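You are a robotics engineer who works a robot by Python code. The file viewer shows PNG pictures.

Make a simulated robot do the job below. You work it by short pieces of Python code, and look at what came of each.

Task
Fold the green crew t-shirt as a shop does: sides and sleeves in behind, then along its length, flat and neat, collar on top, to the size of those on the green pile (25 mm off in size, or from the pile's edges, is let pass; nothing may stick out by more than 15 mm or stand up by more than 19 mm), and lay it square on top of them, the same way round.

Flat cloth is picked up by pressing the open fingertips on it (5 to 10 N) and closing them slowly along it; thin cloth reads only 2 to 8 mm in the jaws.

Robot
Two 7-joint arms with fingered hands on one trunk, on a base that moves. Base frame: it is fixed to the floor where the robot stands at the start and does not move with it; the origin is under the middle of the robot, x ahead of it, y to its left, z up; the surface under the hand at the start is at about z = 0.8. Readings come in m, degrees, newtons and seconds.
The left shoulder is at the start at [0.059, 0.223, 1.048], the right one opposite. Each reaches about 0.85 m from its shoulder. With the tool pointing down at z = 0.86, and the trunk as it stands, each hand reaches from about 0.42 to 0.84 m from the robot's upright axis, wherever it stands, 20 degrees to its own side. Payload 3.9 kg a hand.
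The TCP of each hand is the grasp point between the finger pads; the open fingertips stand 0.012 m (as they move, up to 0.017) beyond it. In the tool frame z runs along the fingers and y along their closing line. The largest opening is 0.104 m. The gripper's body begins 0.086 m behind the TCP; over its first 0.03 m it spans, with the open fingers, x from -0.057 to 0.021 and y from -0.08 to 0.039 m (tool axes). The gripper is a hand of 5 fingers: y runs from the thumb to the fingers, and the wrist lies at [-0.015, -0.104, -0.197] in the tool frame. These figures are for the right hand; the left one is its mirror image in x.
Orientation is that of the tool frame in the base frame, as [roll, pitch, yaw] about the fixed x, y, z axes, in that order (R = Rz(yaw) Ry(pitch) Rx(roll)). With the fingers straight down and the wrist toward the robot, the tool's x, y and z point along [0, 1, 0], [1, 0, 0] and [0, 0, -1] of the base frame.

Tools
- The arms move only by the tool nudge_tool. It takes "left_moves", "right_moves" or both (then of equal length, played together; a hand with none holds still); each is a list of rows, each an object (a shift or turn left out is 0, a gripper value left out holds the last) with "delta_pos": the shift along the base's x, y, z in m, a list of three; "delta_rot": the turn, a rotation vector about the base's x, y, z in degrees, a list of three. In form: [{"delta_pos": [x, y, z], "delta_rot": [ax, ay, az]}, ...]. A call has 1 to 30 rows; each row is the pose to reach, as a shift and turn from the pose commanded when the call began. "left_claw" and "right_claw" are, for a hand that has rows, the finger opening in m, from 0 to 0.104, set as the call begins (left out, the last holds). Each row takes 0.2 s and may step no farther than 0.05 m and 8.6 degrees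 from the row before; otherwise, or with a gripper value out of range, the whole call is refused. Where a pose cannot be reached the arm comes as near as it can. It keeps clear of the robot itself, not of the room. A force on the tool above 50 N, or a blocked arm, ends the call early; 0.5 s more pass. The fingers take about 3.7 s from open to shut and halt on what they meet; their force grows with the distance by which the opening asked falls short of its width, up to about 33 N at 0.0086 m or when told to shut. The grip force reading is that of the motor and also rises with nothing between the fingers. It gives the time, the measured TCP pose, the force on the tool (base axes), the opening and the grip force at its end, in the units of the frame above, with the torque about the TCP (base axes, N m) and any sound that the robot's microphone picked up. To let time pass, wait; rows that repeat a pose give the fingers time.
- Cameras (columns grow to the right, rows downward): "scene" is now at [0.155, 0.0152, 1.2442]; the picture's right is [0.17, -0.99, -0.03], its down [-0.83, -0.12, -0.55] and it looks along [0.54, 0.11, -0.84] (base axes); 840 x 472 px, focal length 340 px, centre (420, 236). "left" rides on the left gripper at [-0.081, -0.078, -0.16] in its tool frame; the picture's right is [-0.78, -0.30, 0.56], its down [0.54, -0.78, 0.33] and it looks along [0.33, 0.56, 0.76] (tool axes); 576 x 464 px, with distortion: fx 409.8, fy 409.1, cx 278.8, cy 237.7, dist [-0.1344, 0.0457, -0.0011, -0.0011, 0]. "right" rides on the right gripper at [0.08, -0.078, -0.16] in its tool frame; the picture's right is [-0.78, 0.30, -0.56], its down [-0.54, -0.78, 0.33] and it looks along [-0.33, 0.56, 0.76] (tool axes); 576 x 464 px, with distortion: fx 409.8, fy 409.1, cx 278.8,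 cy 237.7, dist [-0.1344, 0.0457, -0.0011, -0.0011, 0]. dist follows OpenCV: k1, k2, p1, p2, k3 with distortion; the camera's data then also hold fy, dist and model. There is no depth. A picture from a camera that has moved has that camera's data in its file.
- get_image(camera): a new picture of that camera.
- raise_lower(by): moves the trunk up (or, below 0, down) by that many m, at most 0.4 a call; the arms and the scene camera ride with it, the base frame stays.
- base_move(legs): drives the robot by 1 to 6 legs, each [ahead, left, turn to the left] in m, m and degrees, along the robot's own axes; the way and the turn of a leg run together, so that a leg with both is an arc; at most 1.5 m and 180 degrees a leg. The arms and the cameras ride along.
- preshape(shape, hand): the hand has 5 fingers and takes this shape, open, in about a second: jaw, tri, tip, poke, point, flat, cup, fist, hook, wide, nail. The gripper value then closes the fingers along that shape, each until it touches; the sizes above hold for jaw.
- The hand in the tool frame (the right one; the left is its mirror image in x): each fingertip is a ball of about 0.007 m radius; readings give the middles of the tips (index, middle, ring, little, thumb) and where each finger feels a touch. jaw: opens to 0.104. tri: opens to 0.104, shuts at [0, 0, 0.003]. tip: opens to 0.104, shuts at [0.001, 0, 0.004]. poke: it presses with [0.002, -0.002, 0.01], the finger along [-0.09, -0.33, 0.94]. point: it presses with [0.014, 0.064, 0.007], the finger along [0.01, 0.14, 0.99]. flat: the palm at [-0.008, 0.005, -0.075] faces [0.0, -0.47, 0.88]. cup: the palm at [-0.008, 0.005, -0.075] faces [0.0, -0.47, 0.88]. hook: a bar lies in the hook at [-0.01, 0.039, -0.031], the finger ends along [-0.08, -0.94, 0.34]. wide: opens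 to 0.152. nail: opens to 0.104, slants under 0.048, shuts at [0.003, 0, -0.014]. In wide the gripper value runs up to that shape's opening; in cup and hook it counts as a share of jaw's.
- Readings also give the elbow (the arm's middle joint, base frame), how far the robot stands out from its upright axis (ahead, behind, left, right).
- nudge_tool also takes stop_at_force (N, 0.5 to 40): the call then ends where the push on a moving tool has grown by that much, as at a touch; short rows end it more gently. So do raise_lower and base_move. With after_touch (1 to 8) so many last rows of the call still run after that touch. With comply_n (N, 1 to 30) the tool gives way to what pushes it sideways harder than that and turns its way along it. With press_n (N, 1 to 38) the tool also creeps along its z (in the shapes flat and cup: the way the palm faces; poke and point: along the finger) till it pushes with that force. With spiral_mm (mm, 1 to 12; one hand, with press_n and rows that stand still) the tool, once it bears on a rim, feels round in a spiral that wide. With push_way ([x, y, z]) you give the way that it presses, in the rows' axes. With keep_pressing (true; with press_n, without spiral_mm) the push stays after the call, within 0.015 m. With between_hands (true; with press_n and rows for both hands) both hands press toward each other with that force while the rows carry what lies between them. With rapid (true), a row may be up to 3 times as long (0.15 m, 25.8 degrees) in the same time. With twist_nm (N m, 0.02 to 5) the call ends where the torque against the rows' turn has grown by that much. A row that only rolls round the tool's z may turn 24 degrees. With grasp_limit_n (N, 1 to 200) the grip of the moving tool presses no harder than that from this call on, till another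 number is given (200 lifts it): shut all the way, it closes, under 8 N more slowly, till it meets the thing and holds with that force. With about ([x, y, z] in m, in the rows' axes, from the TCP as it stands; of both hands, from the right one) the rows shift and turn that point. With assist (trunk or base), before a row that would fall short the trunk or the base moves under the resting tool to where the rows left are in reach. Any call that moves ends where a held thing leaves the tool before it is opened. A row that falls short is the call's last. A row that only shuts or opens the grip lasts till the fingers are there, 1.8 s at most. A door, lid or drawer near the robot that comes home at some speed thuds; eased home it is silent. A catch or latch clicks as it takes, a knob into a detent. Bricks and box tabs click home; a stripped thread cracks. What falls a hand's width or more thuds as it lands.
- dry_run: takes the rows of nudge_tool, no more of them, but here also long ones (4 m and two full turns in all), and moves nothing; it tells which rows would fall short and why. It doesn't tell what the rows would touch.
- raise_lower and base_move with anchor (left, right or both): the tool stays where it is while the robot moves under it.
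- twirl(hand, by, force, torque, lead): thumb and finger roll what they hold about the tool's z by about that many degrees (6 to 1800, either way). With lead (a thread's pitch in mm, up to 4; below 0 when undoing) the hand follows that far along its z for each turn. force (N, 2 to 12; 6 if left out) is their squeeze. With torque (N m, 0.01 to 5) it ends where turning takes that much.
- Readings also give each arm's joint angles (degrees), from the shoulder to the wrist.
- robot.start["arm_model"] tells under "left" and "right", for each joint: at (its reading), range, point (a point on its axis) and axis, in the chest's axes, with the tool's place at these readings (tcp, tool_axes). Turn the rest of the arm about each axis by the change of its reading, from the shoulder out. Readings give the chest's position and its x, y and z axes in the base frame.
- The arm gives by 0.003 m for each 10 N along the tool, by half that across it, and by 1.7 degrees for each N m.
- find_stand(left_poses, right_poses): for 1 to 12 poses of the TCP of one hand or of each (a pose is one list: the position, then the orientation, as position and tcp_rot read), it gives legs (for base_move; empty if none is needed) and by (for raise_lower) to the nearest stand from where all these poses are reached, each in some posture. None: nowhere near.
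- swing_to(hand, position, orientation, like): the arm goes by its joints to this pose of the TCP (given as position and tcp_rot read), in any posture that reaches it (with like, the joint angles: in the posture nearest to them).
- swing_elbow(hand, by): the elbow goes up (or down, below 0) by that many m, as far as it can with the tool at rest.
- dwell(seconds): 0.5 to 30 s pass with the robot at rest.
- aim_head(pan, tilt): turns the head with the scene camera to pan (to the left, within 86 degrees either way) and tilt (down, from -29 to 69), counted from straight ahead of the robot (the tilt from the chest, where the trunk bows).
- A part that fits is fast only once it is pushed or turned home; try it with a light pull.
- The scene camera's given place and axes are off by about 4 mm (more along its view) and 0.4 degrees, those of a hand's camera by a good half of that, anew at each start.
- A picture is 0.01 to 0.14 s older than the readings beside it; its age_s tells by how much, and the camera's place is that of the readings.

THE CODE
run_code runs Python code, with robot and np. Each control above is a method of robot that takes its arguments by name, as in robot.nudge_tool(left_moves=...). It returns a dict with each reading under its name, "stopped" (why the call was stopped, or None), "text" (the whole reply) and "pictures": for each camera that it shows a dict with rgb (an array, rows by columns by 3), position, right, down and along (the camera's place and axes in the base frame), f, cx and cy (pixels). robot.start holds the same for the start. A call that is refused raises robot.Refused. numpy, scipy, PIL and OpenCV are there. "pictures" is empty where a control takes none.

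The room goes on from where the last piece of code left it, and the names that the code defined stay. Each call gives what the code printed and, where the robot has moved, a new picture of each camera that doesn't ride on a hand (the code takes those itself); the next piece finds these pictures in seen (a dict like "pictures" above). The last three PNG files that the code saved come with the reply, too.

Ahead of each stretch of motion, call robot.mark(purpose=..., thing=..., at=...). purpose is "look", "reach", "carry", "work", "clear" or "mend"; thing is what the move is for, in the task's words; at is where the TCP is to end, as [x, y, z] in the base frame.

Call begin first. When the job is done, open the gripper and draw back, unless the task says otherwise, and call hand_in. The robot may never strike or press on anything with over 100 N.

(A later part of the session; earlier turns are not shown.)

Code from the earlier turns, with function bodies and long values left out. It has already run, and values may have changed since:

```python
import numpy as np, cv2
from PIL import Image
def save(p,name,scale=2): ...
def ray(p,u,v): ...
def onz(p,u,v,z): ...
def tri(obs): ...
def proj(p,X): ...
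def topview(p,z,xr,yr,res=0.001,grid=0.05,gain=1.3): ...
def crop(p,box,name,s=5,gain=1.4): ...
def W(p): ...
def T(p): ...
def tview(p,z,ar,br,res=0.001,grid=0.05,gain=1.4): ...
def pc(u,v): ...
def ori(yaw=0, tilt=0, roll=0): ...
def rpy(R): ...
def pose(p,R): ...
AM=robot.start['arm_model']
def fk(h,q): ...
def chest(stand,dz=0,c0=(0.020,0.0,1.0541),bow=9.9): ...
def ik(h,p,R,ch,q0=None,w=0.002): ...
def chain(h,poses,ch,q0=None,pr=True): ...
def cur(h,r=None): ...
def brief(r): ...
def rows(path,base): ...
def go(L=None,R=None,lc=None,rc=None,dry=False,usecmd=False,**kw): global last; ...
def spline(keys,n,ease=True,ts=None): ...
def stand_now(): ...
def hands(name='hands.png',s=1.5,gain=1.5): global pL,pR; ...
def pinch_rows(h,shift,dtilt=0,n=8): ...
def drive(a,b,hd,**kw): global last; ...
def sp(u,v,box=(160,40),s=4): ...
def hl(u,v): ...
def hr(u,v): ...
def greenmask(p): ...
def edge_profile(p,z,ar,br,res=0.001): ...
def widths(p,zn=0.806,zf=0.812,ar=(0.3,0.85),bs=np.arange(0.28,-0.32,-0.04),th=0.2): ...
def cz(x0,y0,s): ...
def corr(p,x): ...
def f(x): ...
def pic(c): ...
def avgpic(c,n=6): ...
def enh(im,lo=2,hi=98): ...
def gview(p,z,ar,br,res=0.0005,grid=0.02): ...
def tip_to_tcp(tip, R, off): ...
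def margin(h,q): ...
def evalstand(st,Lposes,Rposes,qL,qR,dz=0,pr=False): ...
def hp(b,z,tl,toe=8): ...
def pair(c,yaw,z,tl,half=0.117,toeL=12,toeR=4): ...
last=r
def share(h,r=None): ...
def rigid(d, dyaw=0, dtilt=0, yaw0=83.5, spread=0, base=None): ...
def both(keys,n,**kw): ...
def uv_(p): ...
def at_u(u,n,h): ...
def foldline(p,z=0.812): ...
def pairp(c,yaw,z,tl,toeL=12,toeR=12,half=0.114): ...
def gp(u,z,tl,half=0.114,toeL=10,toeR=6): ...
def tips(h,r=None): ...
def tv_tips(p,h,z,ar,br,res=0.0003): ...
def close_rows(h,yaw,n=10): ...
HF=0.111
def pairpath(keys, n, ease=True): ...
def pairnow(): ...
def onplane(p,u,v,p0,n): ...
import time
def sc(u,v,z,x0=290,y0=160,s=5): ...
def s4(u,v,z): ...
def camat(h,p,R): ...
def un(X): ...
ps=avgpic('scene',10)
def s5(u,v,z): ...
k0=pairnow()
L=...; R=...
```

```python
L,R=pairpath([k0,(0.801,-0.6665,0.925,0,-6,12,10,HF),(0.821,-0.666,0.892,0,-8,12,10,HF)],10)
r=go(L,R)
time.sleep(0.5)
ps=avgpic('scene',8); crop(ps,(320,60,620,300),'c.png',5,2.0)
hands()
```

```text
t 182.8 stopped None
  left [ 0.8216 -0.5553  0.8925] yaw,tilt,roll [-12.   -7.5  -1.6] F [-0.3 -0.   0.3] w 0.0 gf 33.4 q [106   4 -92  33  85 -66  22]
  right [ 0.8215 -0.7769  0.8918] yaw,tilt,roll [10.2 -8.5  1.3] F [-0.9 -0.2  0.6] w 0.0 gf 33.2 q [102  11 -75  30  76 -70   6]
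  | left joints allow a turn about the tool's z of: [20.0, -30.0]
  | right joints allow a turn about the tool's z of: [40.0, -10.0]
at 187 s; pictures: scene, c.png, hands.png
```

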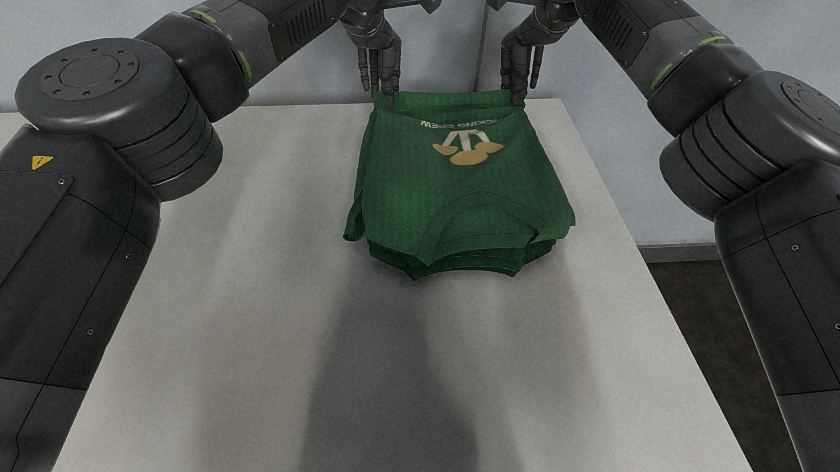

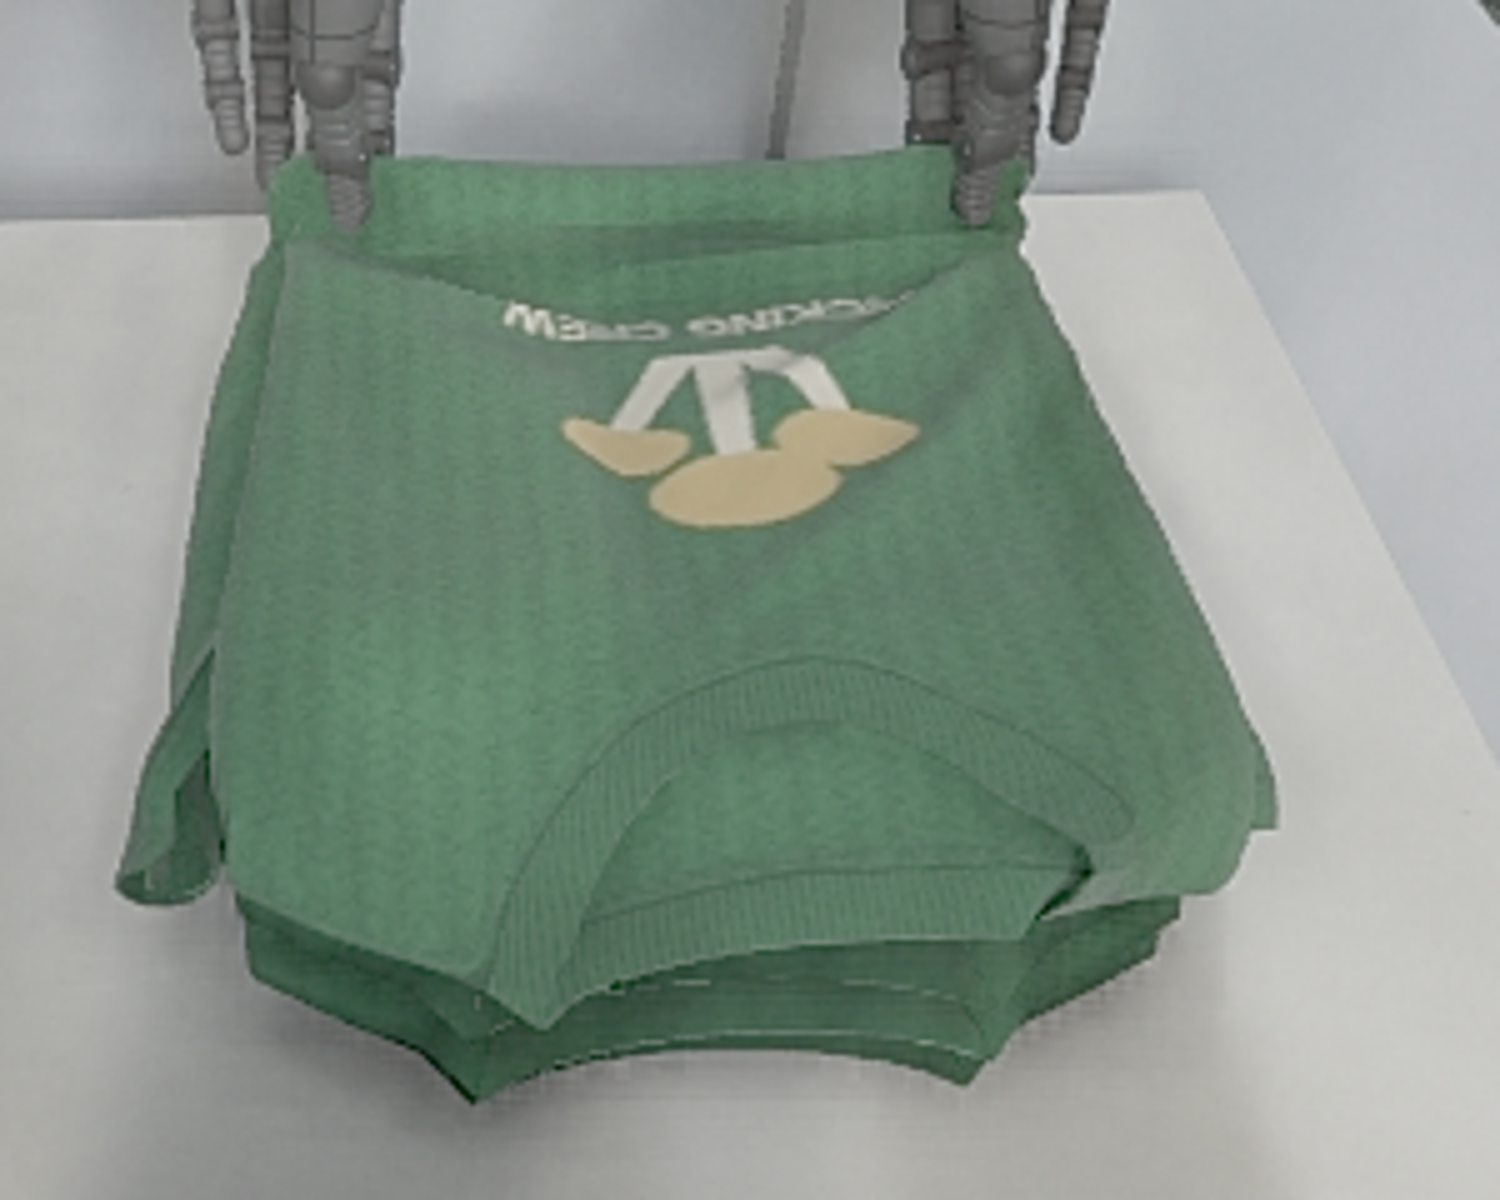

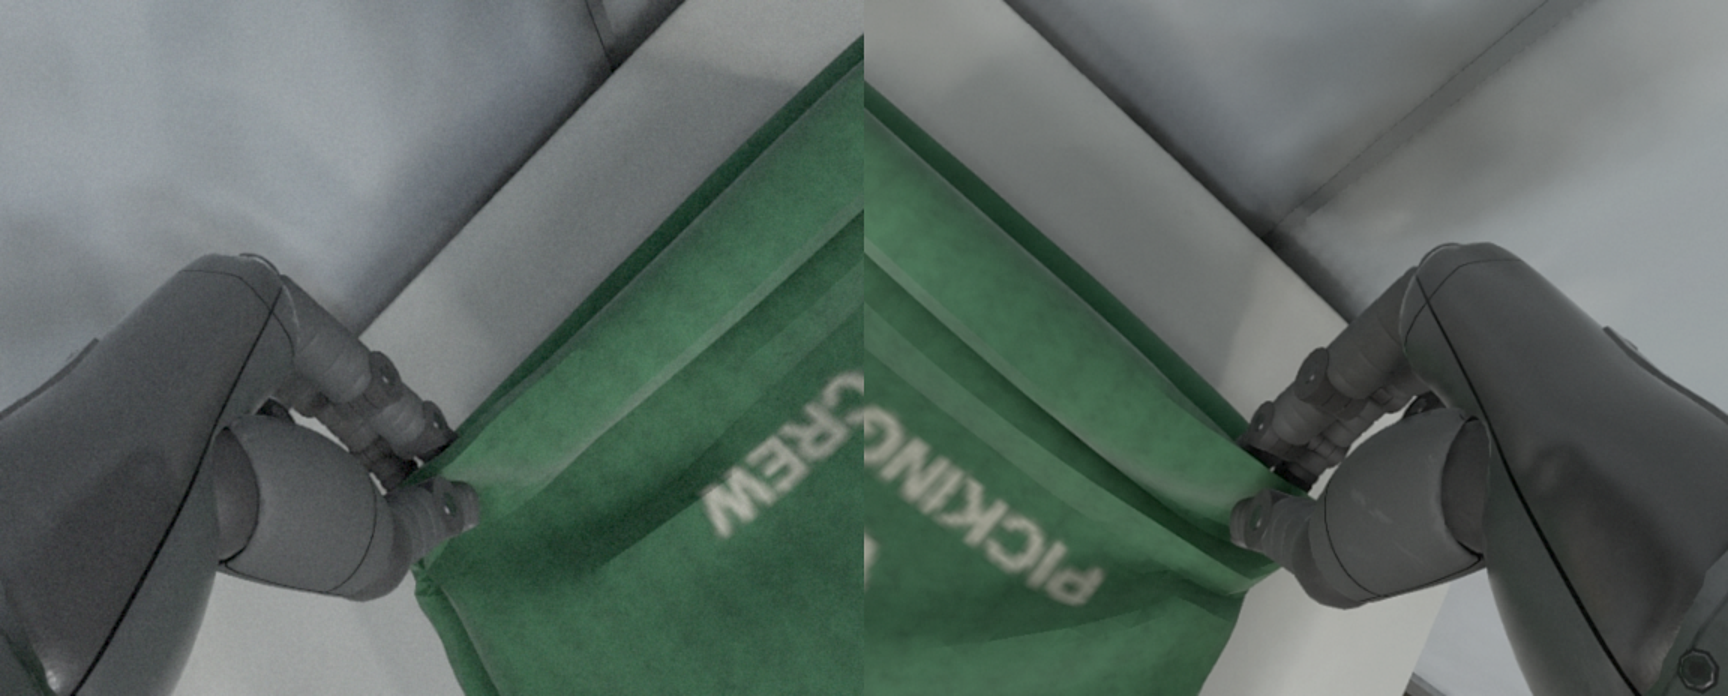

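```python
ps=avgpic('scene',12)
for nm,(u,v),zs in [('tipL',(545,1030),(0.85,0.86,0.87)),('back',(1025,938),(0.855,0.87)),('shL',(232,880),(0.86,0.87)),('eL',(212,700),(0.865,0.88)),('eL2',(245,470),(0.87,0.885)),('hemL',(115,885),(0.83,0.845,0.86)),('hemL2',(170,700),(0.845,0.86)),('hemL3',(190,490),(0.85,0.865)),('shR',(1225,890),(0.85,0.865)),('eR',(1255,790),(0.86,0.875)),('hemR',(1278,825),(0.84,0.855)),('eR2',(1160,520),(0.865,0.88)),('pile shL bot',(250,972),(0.805,0.815)),('pile shL top',(236,900),(0.84,0.85))]:
    print(nm,[s5(u,v,z) for z in zs])
crop(ps,(480,185,590,285),'c.png',11,2.2)
crop(ps,(335,160,435,280),'c2.png',10,2.2)
```

```text
tipL [array([ 0.482, -0.61 ,  0.85 ]), array([ 0.476, -0.609,  0.86 ]), array([ 0.47 , -0.609,  0.87 ])]
back [array([ 0.504, -0.743,  0.855]), array([ 0.494, -0.737,  0.87 ])]
shL [array([ 0.528, -0.525,  0.86 ]), array([ 0.52 , -0.527,  0.87 ])]
eL [array([ 0.591, -0.516,  0.865]), array([ 0.577, -0.519,  0.88 ])]
eL2 [array([ 0.688, -0.521,  0.87 ]), array([ 0.67 , -0.524,  0.885])]
hemL [array([ 0.549, -0.485,  0.83 ]), array([ 0.538, -0.489,  0.845]), array([ 0.527, -0.493,  0.86 ])]
hemL2 [array([ 0.61 , -0.499,  0.845]), array([ 0.596, -0.502,  0.86 ])]
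hemL3 [array([ 0.702, -0.499,  0.85 ]), array([ 0.684, -0.503,  0.865])]
shR [array([ 0.522, -0.806,  0.85 ]), array([ 0.512, -0.797,  0.865])]
eR [array([ 0.55 , -0.819,  0.86 ]), array([ 0.538, -0.81 ,  0.875])]
hemR [array([ 0.553, -0.834,  0.84 ]), array([ 0.541, -0.825,  0.855])]
eR2 [array([ 0.66 , -0.819,  0.865]), array([ 0.643, -0.81 ,  0.88 ])]
pile shL bot [array([ 0.533, -0.523,  0.805]), array([ 0.527, -0.525,  0.815])]
pile shL top [array([ 0.535, -0.523,  0.84 ]), array([ 0.528, -0.525,  0.85 ])]
at 189 s; pictures: c.png, c2.png
```

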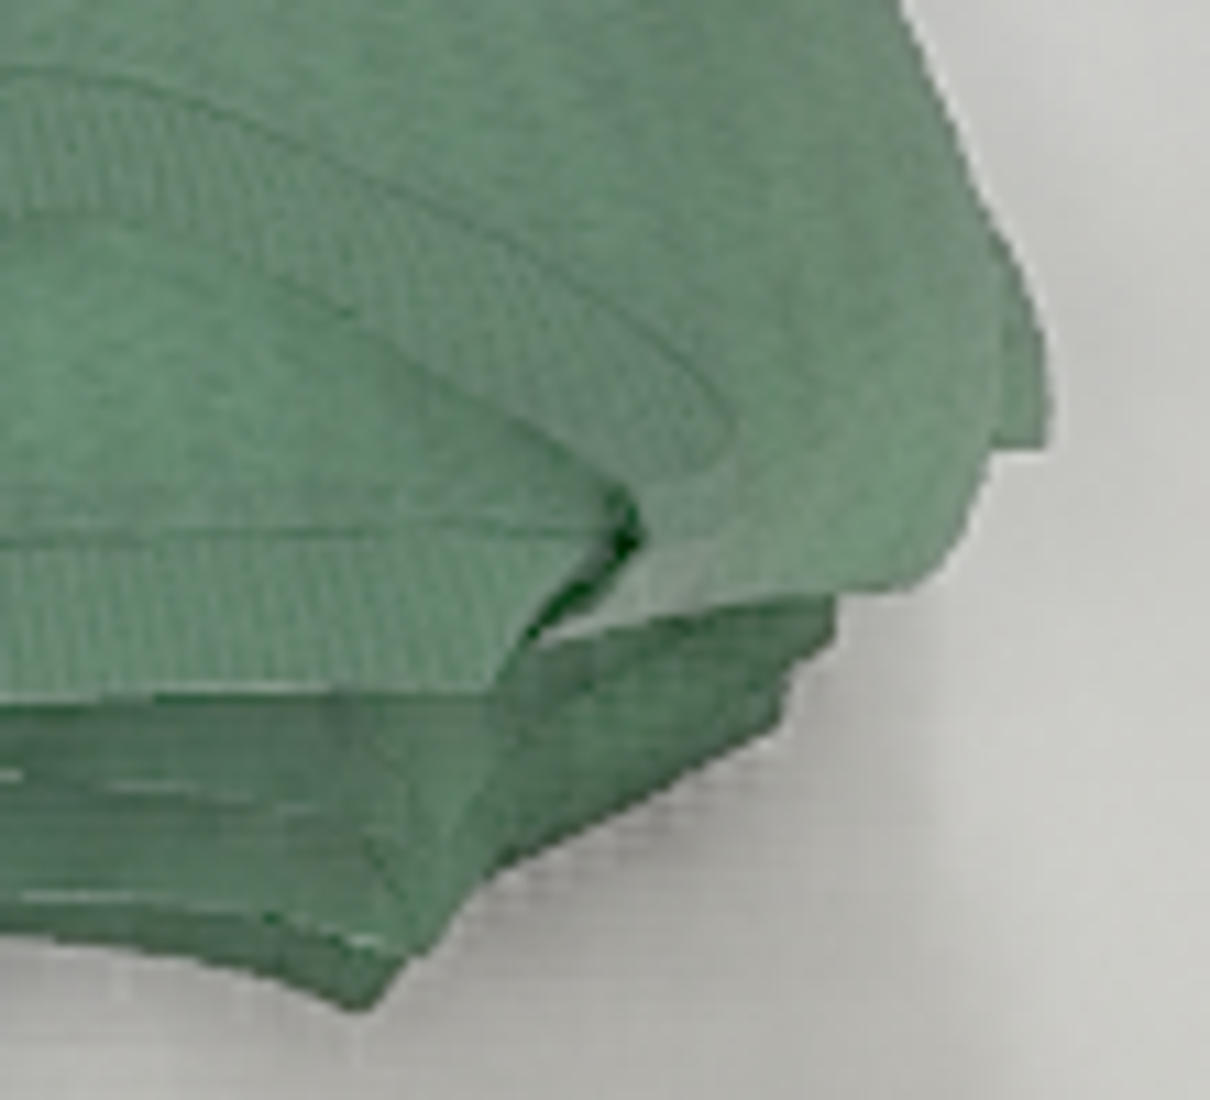

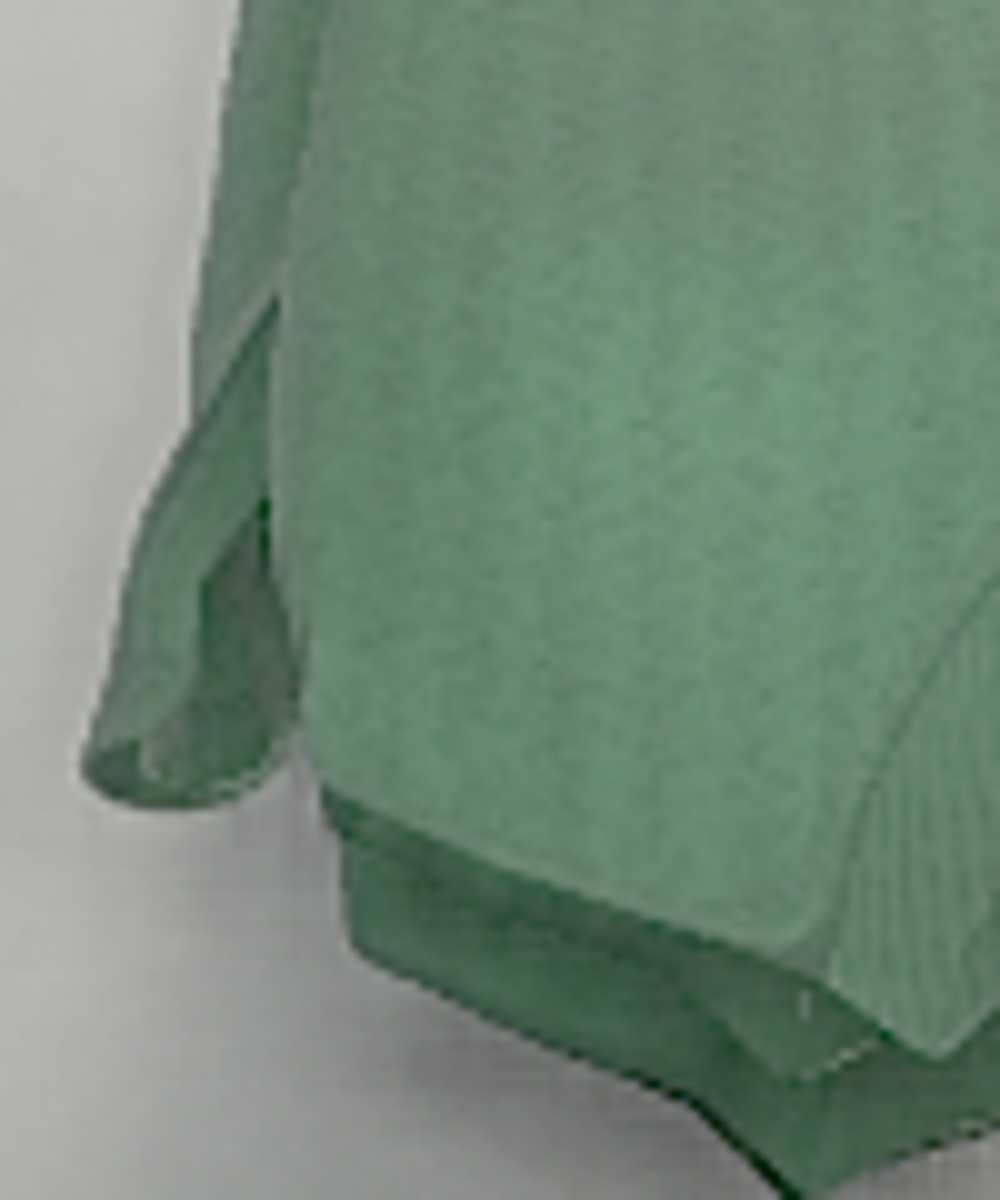

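```python
k0=pairnow(); print(np.round(k0,3))
KU=[k0,(0.785,-0.666,0.96,0,0,12,10,HF),(0.748,-0.66,1.05,0,12,12,10,HF),(0.762,-0.645,1.14,0,24,12,10,HF),(0.82,-0.632,1.208,0,33,12,10,HF),(0.86,-0.625,1.225,-1,37,12,10,HF)]
L,R=pairpath(KU,24)
d=robot.dry_run(left_moves=rows(L,cur('left')),right_moves=rows(R,cur('right'))); print(d['text'].split('\n')[0][:600])
qL=np.array(last['left_joint angles']);qR=np.array(last['right_joint angles'])
ch=chest(stand_now())
qL=chain('left',L[3::4],ch,qL); qR=chain('right',R[3::4],ch,qR)
st=(0.02,-0.22,0)
KD=[(0.795,-0.22,1.225,0,37),(0.79,-0.22,1.16,0,35),(0.71,-0.22,1.115,0,33),(0.61,-0.22,1.04,0,30),(0.52,-0.22,0.94,0,28),(0.46,-0.22,0.86,0,28),(0.43,-0.22,0.825,0,28),(0.39,-0.22,0.83,0,28)]
P=[pairp(k[:2],k[3],k[2],k[4],12,10,HF) for k in KD]
print(evalstand(st,[p[0] for p in P],[p[1] for p in P],qL,qR,pr=True))
print(AM['left']['range'])
```

```text
[ 0.822 -0.666  0.892 -0.033 -8.147 11.874 10.113  0.111]
every row is in reach
left [ 0.798 -0.555  0.935] err 0.0mm 0.0deg [110  12 -93  51  81 -66  33] elbow [ 0.47 -0.33  1.11]
left [ 0.765 -0.554  0.999] err 0.0mm 0.0deg [117  20 -93  71  75 -67  45] elbow [ 0.46 -0.29  1.14]
left [ 0.746 -0.545  1.075] err 0.0mm 0.0deg [124  25 -92  81  69 -69  51] elbow [ 0.44 -0.26  1.17]
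left [ 0.768 -0.532  1.153] err 0.0mm 0.0deg [128  25 -90  77  65 -66  48] elbow [ 0.43 -0.26  1.19]
left [ 0.817 -0.522  1.206] err 0.0mm 0.0deg [129  20 -90  63  64 -58  39] elbow [ 0.43 -0.29  1.2 ]
left [ 0.862 -0.514  1.225] err 0.0mm 0.0deg [127  15 -89  48  65 -50  30] elbow [ 0.44 -0.32  1.2 ]
right [ 0.798 -0.777  0.935] err 0.0mm 0.0deg [102  21 -75  52  72 -71  18] elbow [ 0.44 -0.93  1.07]
right [ 0.765 -0.776  0.999] err 0.0mm 0.0deg [106  30 -73  71  68 -73  28] elbow [ 0.42 -0.97  1.08]
right [ 0.746 -0.767  1.075] err 0.0mm 0.0deg [110  33 -71  82  63 -74  35] elbow [ 0.4  -0.99  1.11]
right [ 0.769 -0.754  1.153] err 0.0mm 0.0deg [116  29 -70  76  59 -70  33] elbow [ 0.41 -0.97  1.13]
right [ 0.817 -0.744  1.206] err 0.0mm 0.0deg [119  21 -70  60  57 -62  27] elbow [ 0.42 -0.93  1.16]
right [ 0.858 -0.736  1.225] err 0.0mm 0.0deg [120  14 -70  46  55 -54  22] elbow [ 0.43 -0.89  1.17]
    left [ 0.795 -0.109  1.225] 0.0 0.0 [127  16 -88  48  67 -49  27] [0.36 0.07 1.19]
    left [ 0.79  -0.109  1.16 ] 0.0 0.0 [123  21 -90  60  61 -49  37] [0.37 0.1  1.17]
    left [ 0.71  -0.109  1.115] 0.0 0.0 [122  33 -91  88  52 -58  53] [0.34 0.16 1.16]
    left [ 0.61  -0.109  1.04 ] 0.0 0.0 [119  43 -92 115  45 -69  69] [0.32 0.21 1.13]
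    left [ 0.52  -0.109  0.94 ] 0.0 0.0 [110  47 -97 136  31 -79  84] [0.31 0.23 1.09]
    left [ 0.46  -0.109  0.86 ] 12.8 1.7 [ 100   44 -105  143   14  -88   93] [0.33 0.22 1.04]
    left [ 0.43  -0.109  0.825] 25.9 2.6 [  94   40 -112  143    5  -95   98] [0.34 0.2  1.01]
    left [ 0.39  -0.109  0.83 ] 48.4 8.6 [  89   28 -111  143    6 -113  100] [0.37 0.14 0.99]
    right [ 0.795 -0.331  1.225] 0.0 0.0 [120  14 -71  48  53 -56  26] [ 0.38 -0.5   1.17]
    right [ 0.79  -0.331  1.16 ] 0.0 0.0 [114  19 -73  60  49 -57  34] [ 0.38 -0.53  1.13]
    right [ 0.71  -0.331  1.115] 0.0 0.0 [111  31 -73  88  44 -68  48] [ 0.36 -0.6   1.11]
    right [ 0.61  -0.331  1.04 ] 0.0 0.0 [105  40 -74 115  40 -79  62] [ 0.34 -0.64  1.08]
    right [ 0.52  -0.331  0.94 ] 0.0 0.0 [ 95  45 -80 136  28 -87  76] [ 0.32 -0.66  1.03]
    right [ 0.46  -0.331  0.86 ] 11.7 1.6 [ 83  44 -89 143  11 -94  82] [ 0.32 -0.66  0.98]
    right [ 0.43  -0.331  0.825] 24.0 2.7 [ 76  41 -94 143   0 -99  84] [ 0.31 -0.64  0.94]
    right [ 0.39  -0.331  0.83 ] 45.4 8.5 [  59   30  -84  143  -14 -114   70] [ 0.3  -0.59  0.86]
[np.float64(74.1), 1, np.float64(70.9), 1]
[[-66.0, 170.0], [-23.0, 147.0], [-147.0, 147.0], [2.0, 144.0], [-164.0, 164.0], [-115.0, 115.0], [-172.0, 172.0]]
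at 189 s; pictures: scene
```

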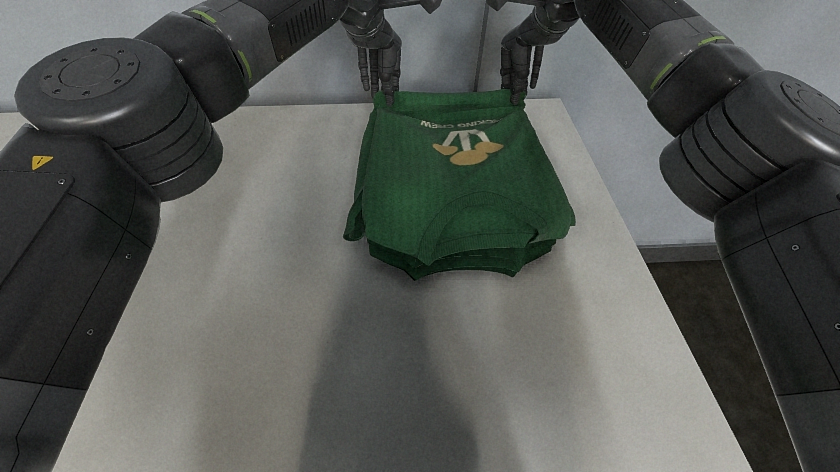

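```python
robot.mark(purpose="mend",thing="green t-shirt whose side folds rolled out at the hem",at=[float(x) for x in W([0.425,-0.351,0.825])])
KU=[k0,(0.785,-0.666,0.96,0,0,12,10,HF),(0.748,-0.66,1.05,0,13,12,10,HF),(0.762,-0.645,1.14,-1,26,12,10,HF),(0.825,-0.632,1.208,-2,37,12,10,HF),(0.875,-0.625,1.222,-2.7,42,12,10,HF)]
L,R=pairpath(KU,24)
d=robot.dry_run(left_moves=rows(L,cur('left')),right_moves=rows(R,cur('right'))); print(d['text'].split('\n')[0][:600])
if 'every row' in d['text']:
    r=go(L,R)
    time.sleep(0.5)
    ps=avgpic('scene',5); crop(ps,(320,0,620,300),'c.png',4,2.0)
    hands()
```

```text
every row is in reach
t 194.6 stopped None
  left [ 0.8799 -0.5132  1.2217] yaw,tilt,roll [-18.3  40.6  10.6] F [ 0.1 -0.2 -0.4] w 0.0 gf 33.3 q [126  16 -90  50  61 -44  33]
  right [ 0.8694 -0.7359  1.2221] yaw,tilt,roll [10.7 41.4 -8.9] F [0.7 0.8 0.2] w 0.0 gf 32.4 q [118  16 -72  51  48 -50  30]
  | left joints allow a turn about the tool's z of: [30.0, -60.0]
  | right joints allow a turn about the tool's z of: [60.0, -40.0]
at 196 s; pictures: scene, c.png, hands.png
```

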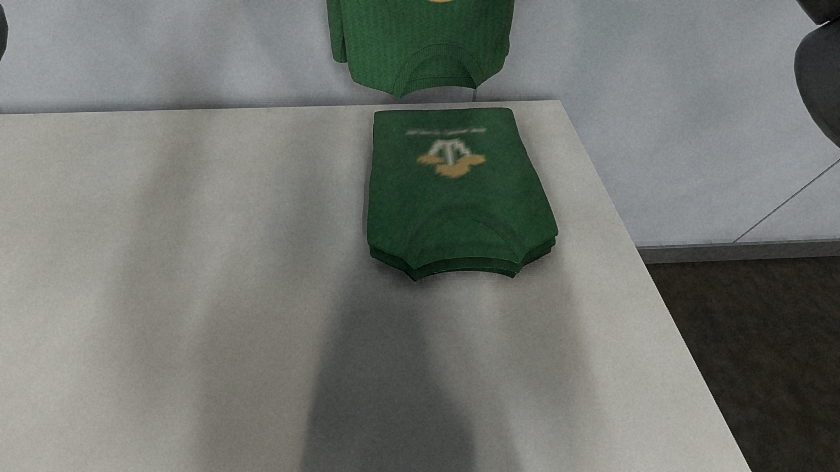

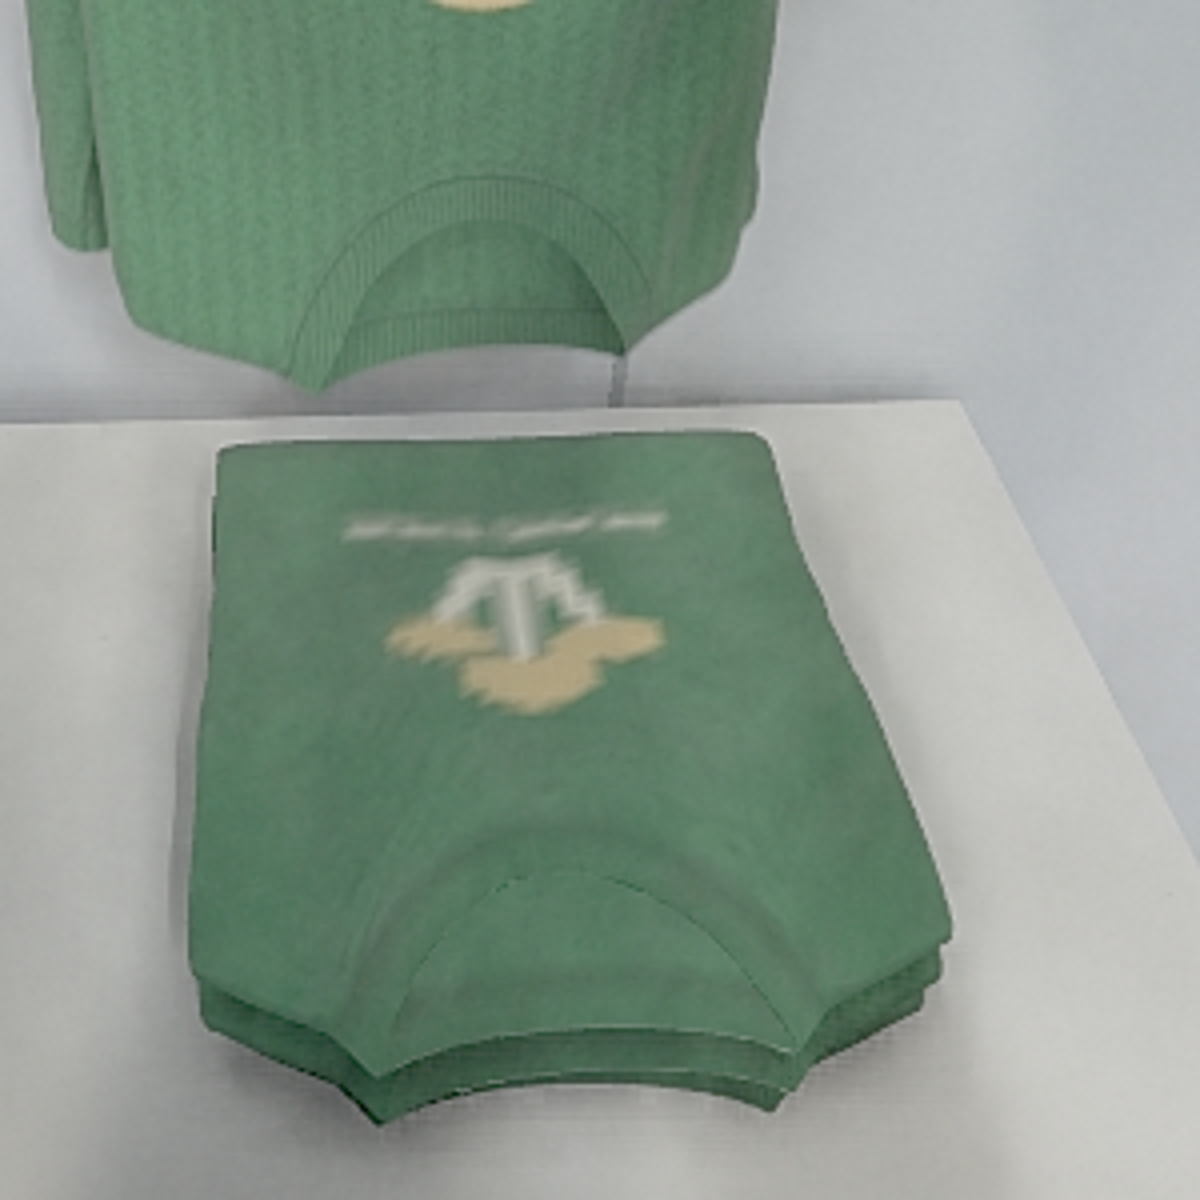

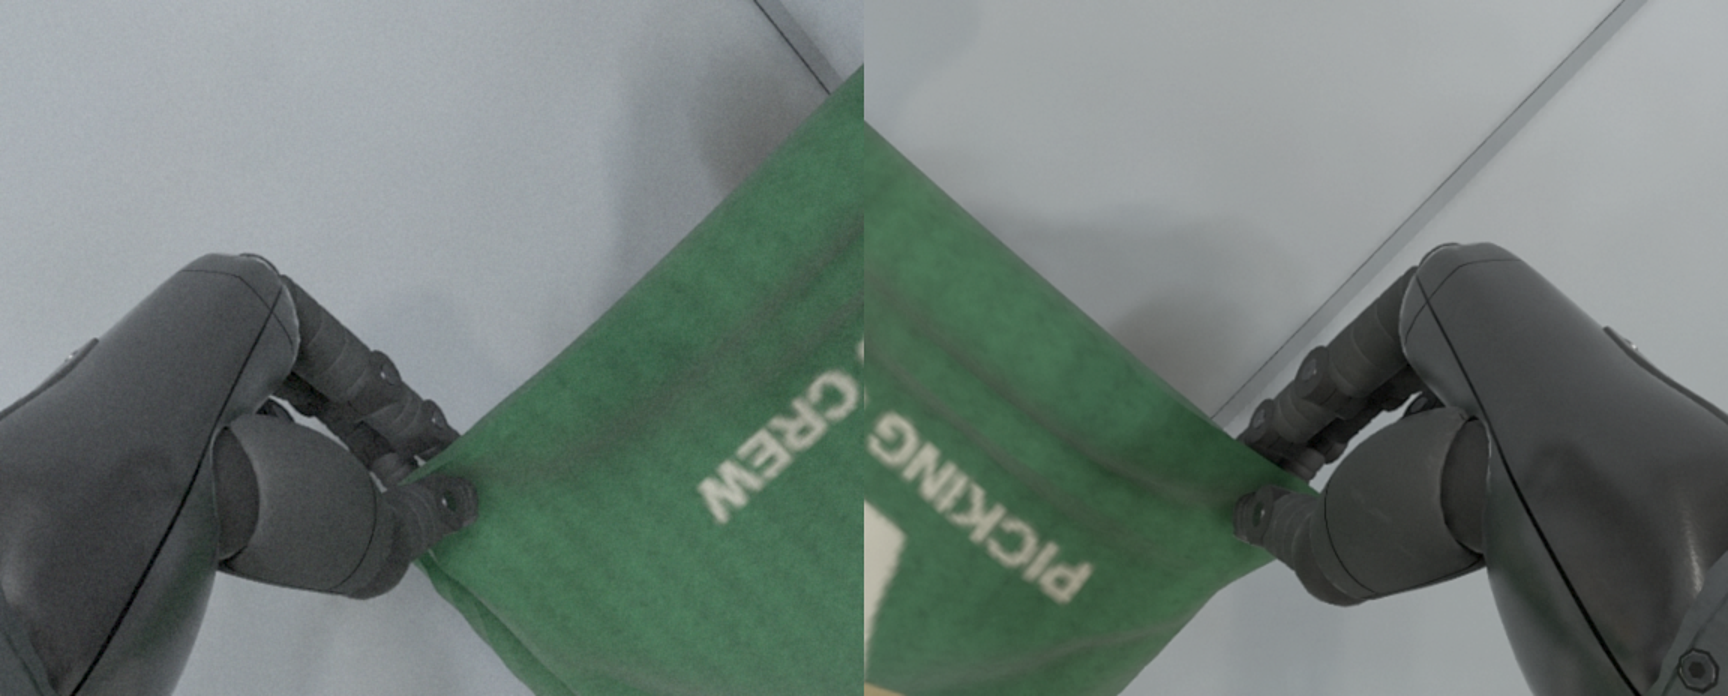

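```python
ps=avgpic('scene',12); ps_pile=ps
def s4(u,v,z): return np.round(sc(u,v,z,320,0,4),3)
for z in (0.84,0.85):
    print(z,[s4(u,v,z) for u,v in [(218,450),(205,680),(190,900),(192,968),(385,1077),(797,1052),(950,938),(850,670),(772,445),(500,438)]])
ex=np.array([1,0,0.])
for a_ in (0.86,0.88,0.90):
    print(a_,[ (nm,np.round(onplane(ps,320+u/4-0.4,v/4-0.4,[a_,0,0],ex)[1:],3)) for nm,u,v in [('hemL',52,240),('hemL0',28,0),('shL',132,322),('eL',85,0),('tipL',320,393),('tipR',625,353),('shR',730,278),('hemR',757,205),('eR',778,0)]])
Image.fromarray(tview(ps,0.848,(0.44,0.90),(-0.86,-0.46),0.0005,0.05,1.8)).save('tv.png')
```

```text
0.84 [array([ 0.854, -0.519,  0.84 ]), array([ 0.686, -0.521,  0.84 ]), array([ 0.565, -0.521,  0.84 ]), array([ 0.534, -0.524,  0.84 ]), array([ 0.486, -0.592,  0.84 ]), array([ 0.491, -0.736,  0.84 ]), array([ 0.538, -0.803,  0.84 ]), array([ 0.683, -0.8  ,  0.84 ]), array([ 0.849, -0.799,  0.84 ]), array([ 0.86 , -0.662,  0.84 ])]
0.85 [array([ 0.839, -0.521,  0.85 ]), array([ 0.675, -0.522,  0.85 ]), array([ 0.558, -0.523,  0.85 ]), array([ 0.527, -0.525,  0.85 ]), array([ 0.48 , -0.592,  0.85 ]), array([ 0.485, -0.733,  0.85 ]), array([ 0.531, -0.798,  0.85 ]), array([ 0.672, -0.794,  0.85 ]), array([ 0.834, -0.793,  0.85 ]), array([ 0.844, -0.66 ,  0.85 ])]
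0.86 [('hemL', array([-0.456,  0.942])), ('hemL0', array([-0.465,  1.035])), ('shL', array([-0.485,  0.904])), ('eL', array([-0.487,  1.035])), ('tipL', array([-0.571,  0.866])), ('tipR', array([-0.719,  0.885])), ('shR', array([-0.763,  0.92 ])), ('hemR', array([-0.769,  0.953])), ('eR', array([-0.76 ,  1.032]))]
0.88 [('hemL', array([-0.452,  0.933])), ('hemL0', array([-0.461,  1.028])), ('shL', array([-0.482,  0.893])), ('eL', array([-0.484,  1.028])), ('tipL', array([-0.571,  0.854])), ('tipR', array([-0.724,  0.873])), ('shR', array([-0.769,  0.91 ])), ('hemR', array([-0.775,  0.944])), ('eR', array([-0.766,  1.025]))]
0.9 [('hemL', array([-0.447,  0.923])), ('hemL0', array([-0.457,  1.021])), ('shL', array([-0.479,  0.882])), ('eL', array([-0.481,  1.021])), ('tipL', array([-0.57 ,  0.842])), ('tipR', array([-0.728,  0.861])), ('shR', array([-0.775,  0.899])), ('hemR', array([-0.78 ,  0.934])), ('eR', array([-0.771,  1.018]))]
at 196 s; pictures: tv.png
```

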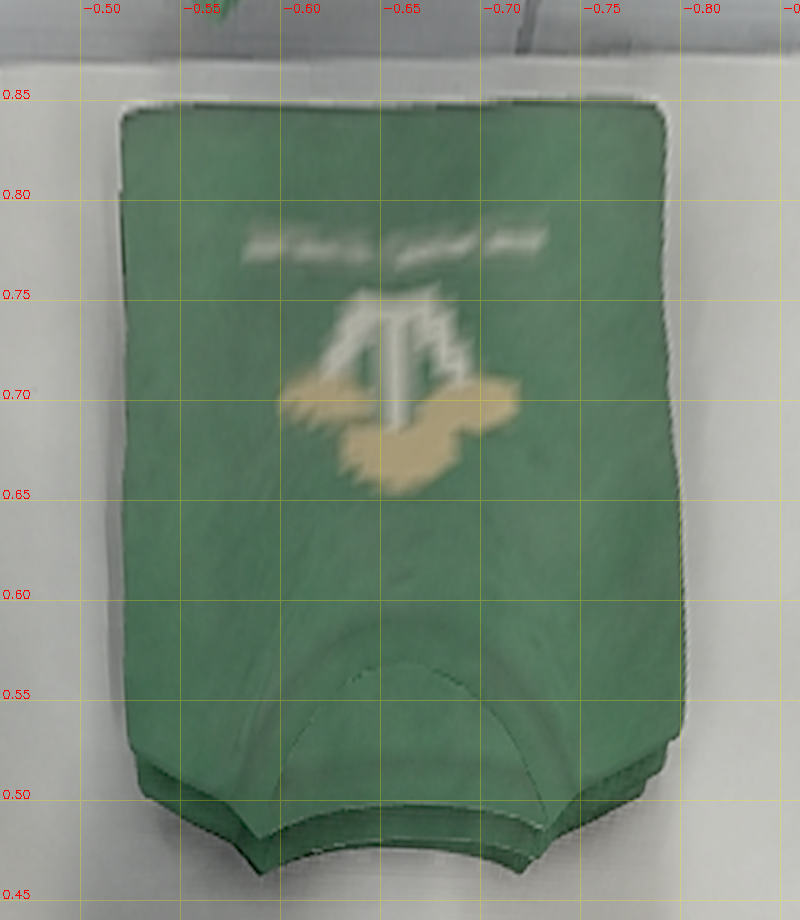

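```python
r=drive(0.01,-0.225,0)
time.sleep(1.5)
k=pairnow(); print(np.round(k,3))
ps=avgpic('scene',5); crop(ps,(300,0,620,160),'c.png',4,2.0)
```

```text
leg [-0.08202509003765589, 0.3606729989020767, 2.6000000000000014]
t 199.2 stopped None
  left [ 0.803  -0.1146  1.2217] yaw,tilt,roll [-15.7  40.7  10.4] F [ 0.1 -0.3 -0.3] w 0.0 gf 33.6 q [126  16 -90  50  61 -44  33]
  right [ 0.8021 -0.3371  1.2217] yaw,tilt,roll [13.4 41.5 -9. ] F [ 0.7  0.8 -0.1] w 0.0 gf 32.6 q [118  16 -72  51  48 -50  30]
stand (np.float64(0.011142269111216794), np.float64(-0.22283487123664739), -0.20000000000000107)
[ 0.803 -0.226  1.222 -0.233 42.065 11.631 10.142  0.111]
at 201 s; pictures: scene, c.png
```

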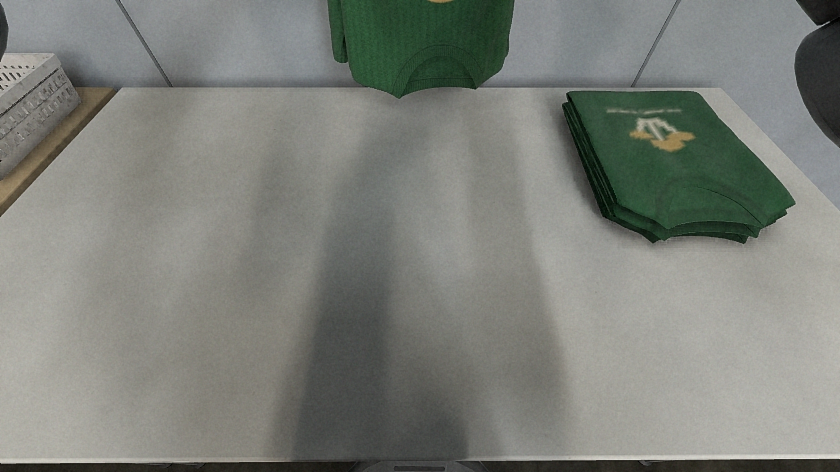

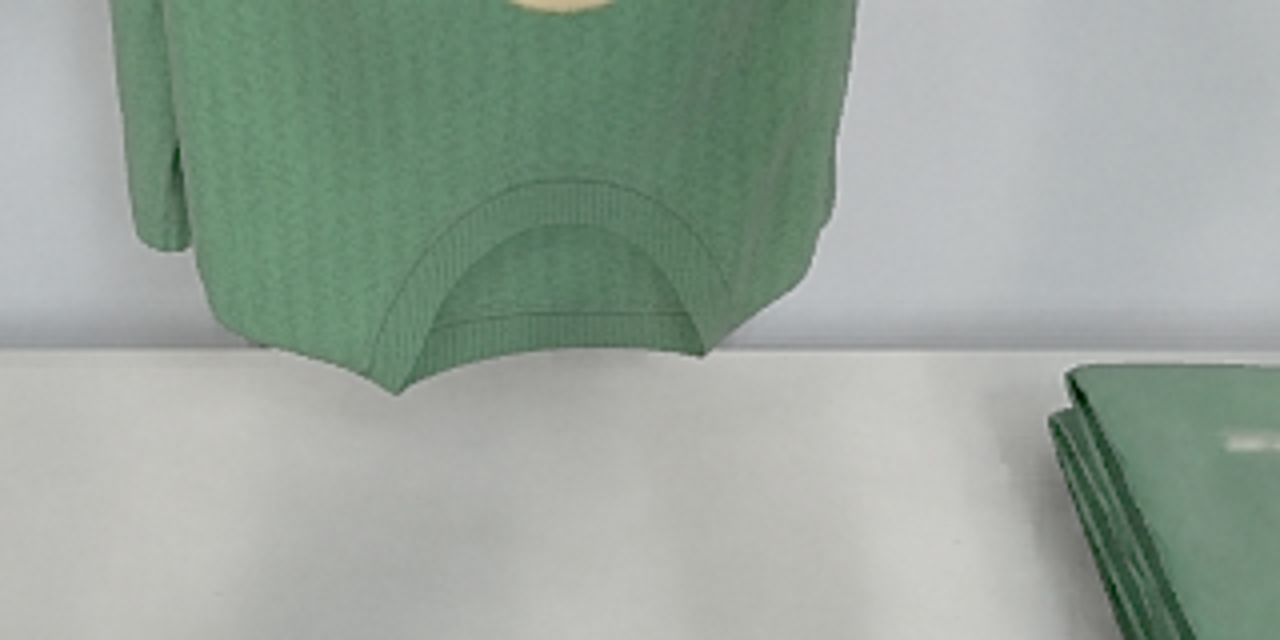

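```python
k0=pairnow(); B=-0.226
for aend,tl in ((0.405,3),(0.39,0),(0.38,-5)):
    KD=[k0,(0.795,B,1.172,0,38,12,10,HF),(0.745,B,1.138,0,32,12,10,HF),(0.66,B,1.10,0,25,12,10,HF),(0.56,B,1.03,0,17,12,10,HF),(0.47,B,0.935,0,9,12,10,HF),(aend+0.018,B,0.87,0,tl+2,12,10,HF),(aend,B,0.83,0,tl,12,10,HF)]
    L,R=pairpath(KD,26)
    d=robot.dry_run(left_moves=rows(L,cur('left')),right_moves=rows(R,cur('right'))); print(aend,tl,d['text'].split('\nleft fingertips')[0][:900])
```

```text
0.405 3 every row is in reach
0.39 0 every row is in reach
0.38 -5 every row is in reach
at 201 s; pictures: scene
```

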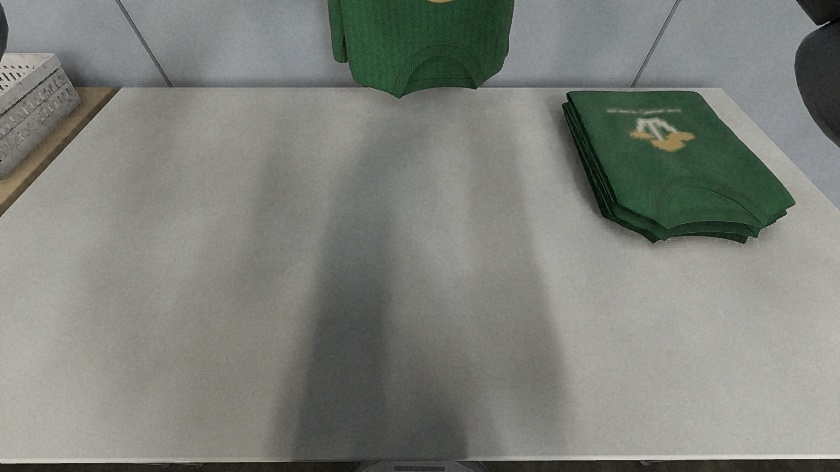

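```python
aend,tl=0.395,1
KD=[k0,(0.795,B,1.172,0,38,12,10,HF),(0.745,B,1.138,0,32,12,10,HF),(0.66,B,1.10,0,25,12,10,HF),(0.56,B,1.03,0,17,12,10,HF),(0.47,B,0.935,0,9,12,10,HF),(aend+0.018,B,0.87,0,tl+2,12,10,HF),(aend,B,0.832,0,tl,12,10,HF)]
L,R=pairpath(KD,26)
r=go(L,R)
time.sleep(0.5)
ps=avgpic('scene',6); crop(ps,(270,100,570,380),'c.png',4,2.0)
hands()
```

```text
t 207.6 stopped None
  left [ 0.3949 -0.1167  0.8325] yaw,tilt,roll [-11.9   1.1   0.1] F [0.3 0.3 0.5] w 0.0 gf 32.4 q [ 109   44 -105  143   48  -80   94]
  right [ 0.3946 -0.3378  0.832 ] yaw,tilt,roll [ 9.9  0.9 -0.2] F [ 0.4 -0.3  1.1] w 0.0 gf 33.0 q [ 89  47 -84 144  46 -91  84]
  | left joints allow a turn about the tool's z of: [250.0, -80.0]
  | right joints allow a turn about the tool's z of: [80.0, -250.0]
at 208 s; pictures: scene, c.png, hands.png
```

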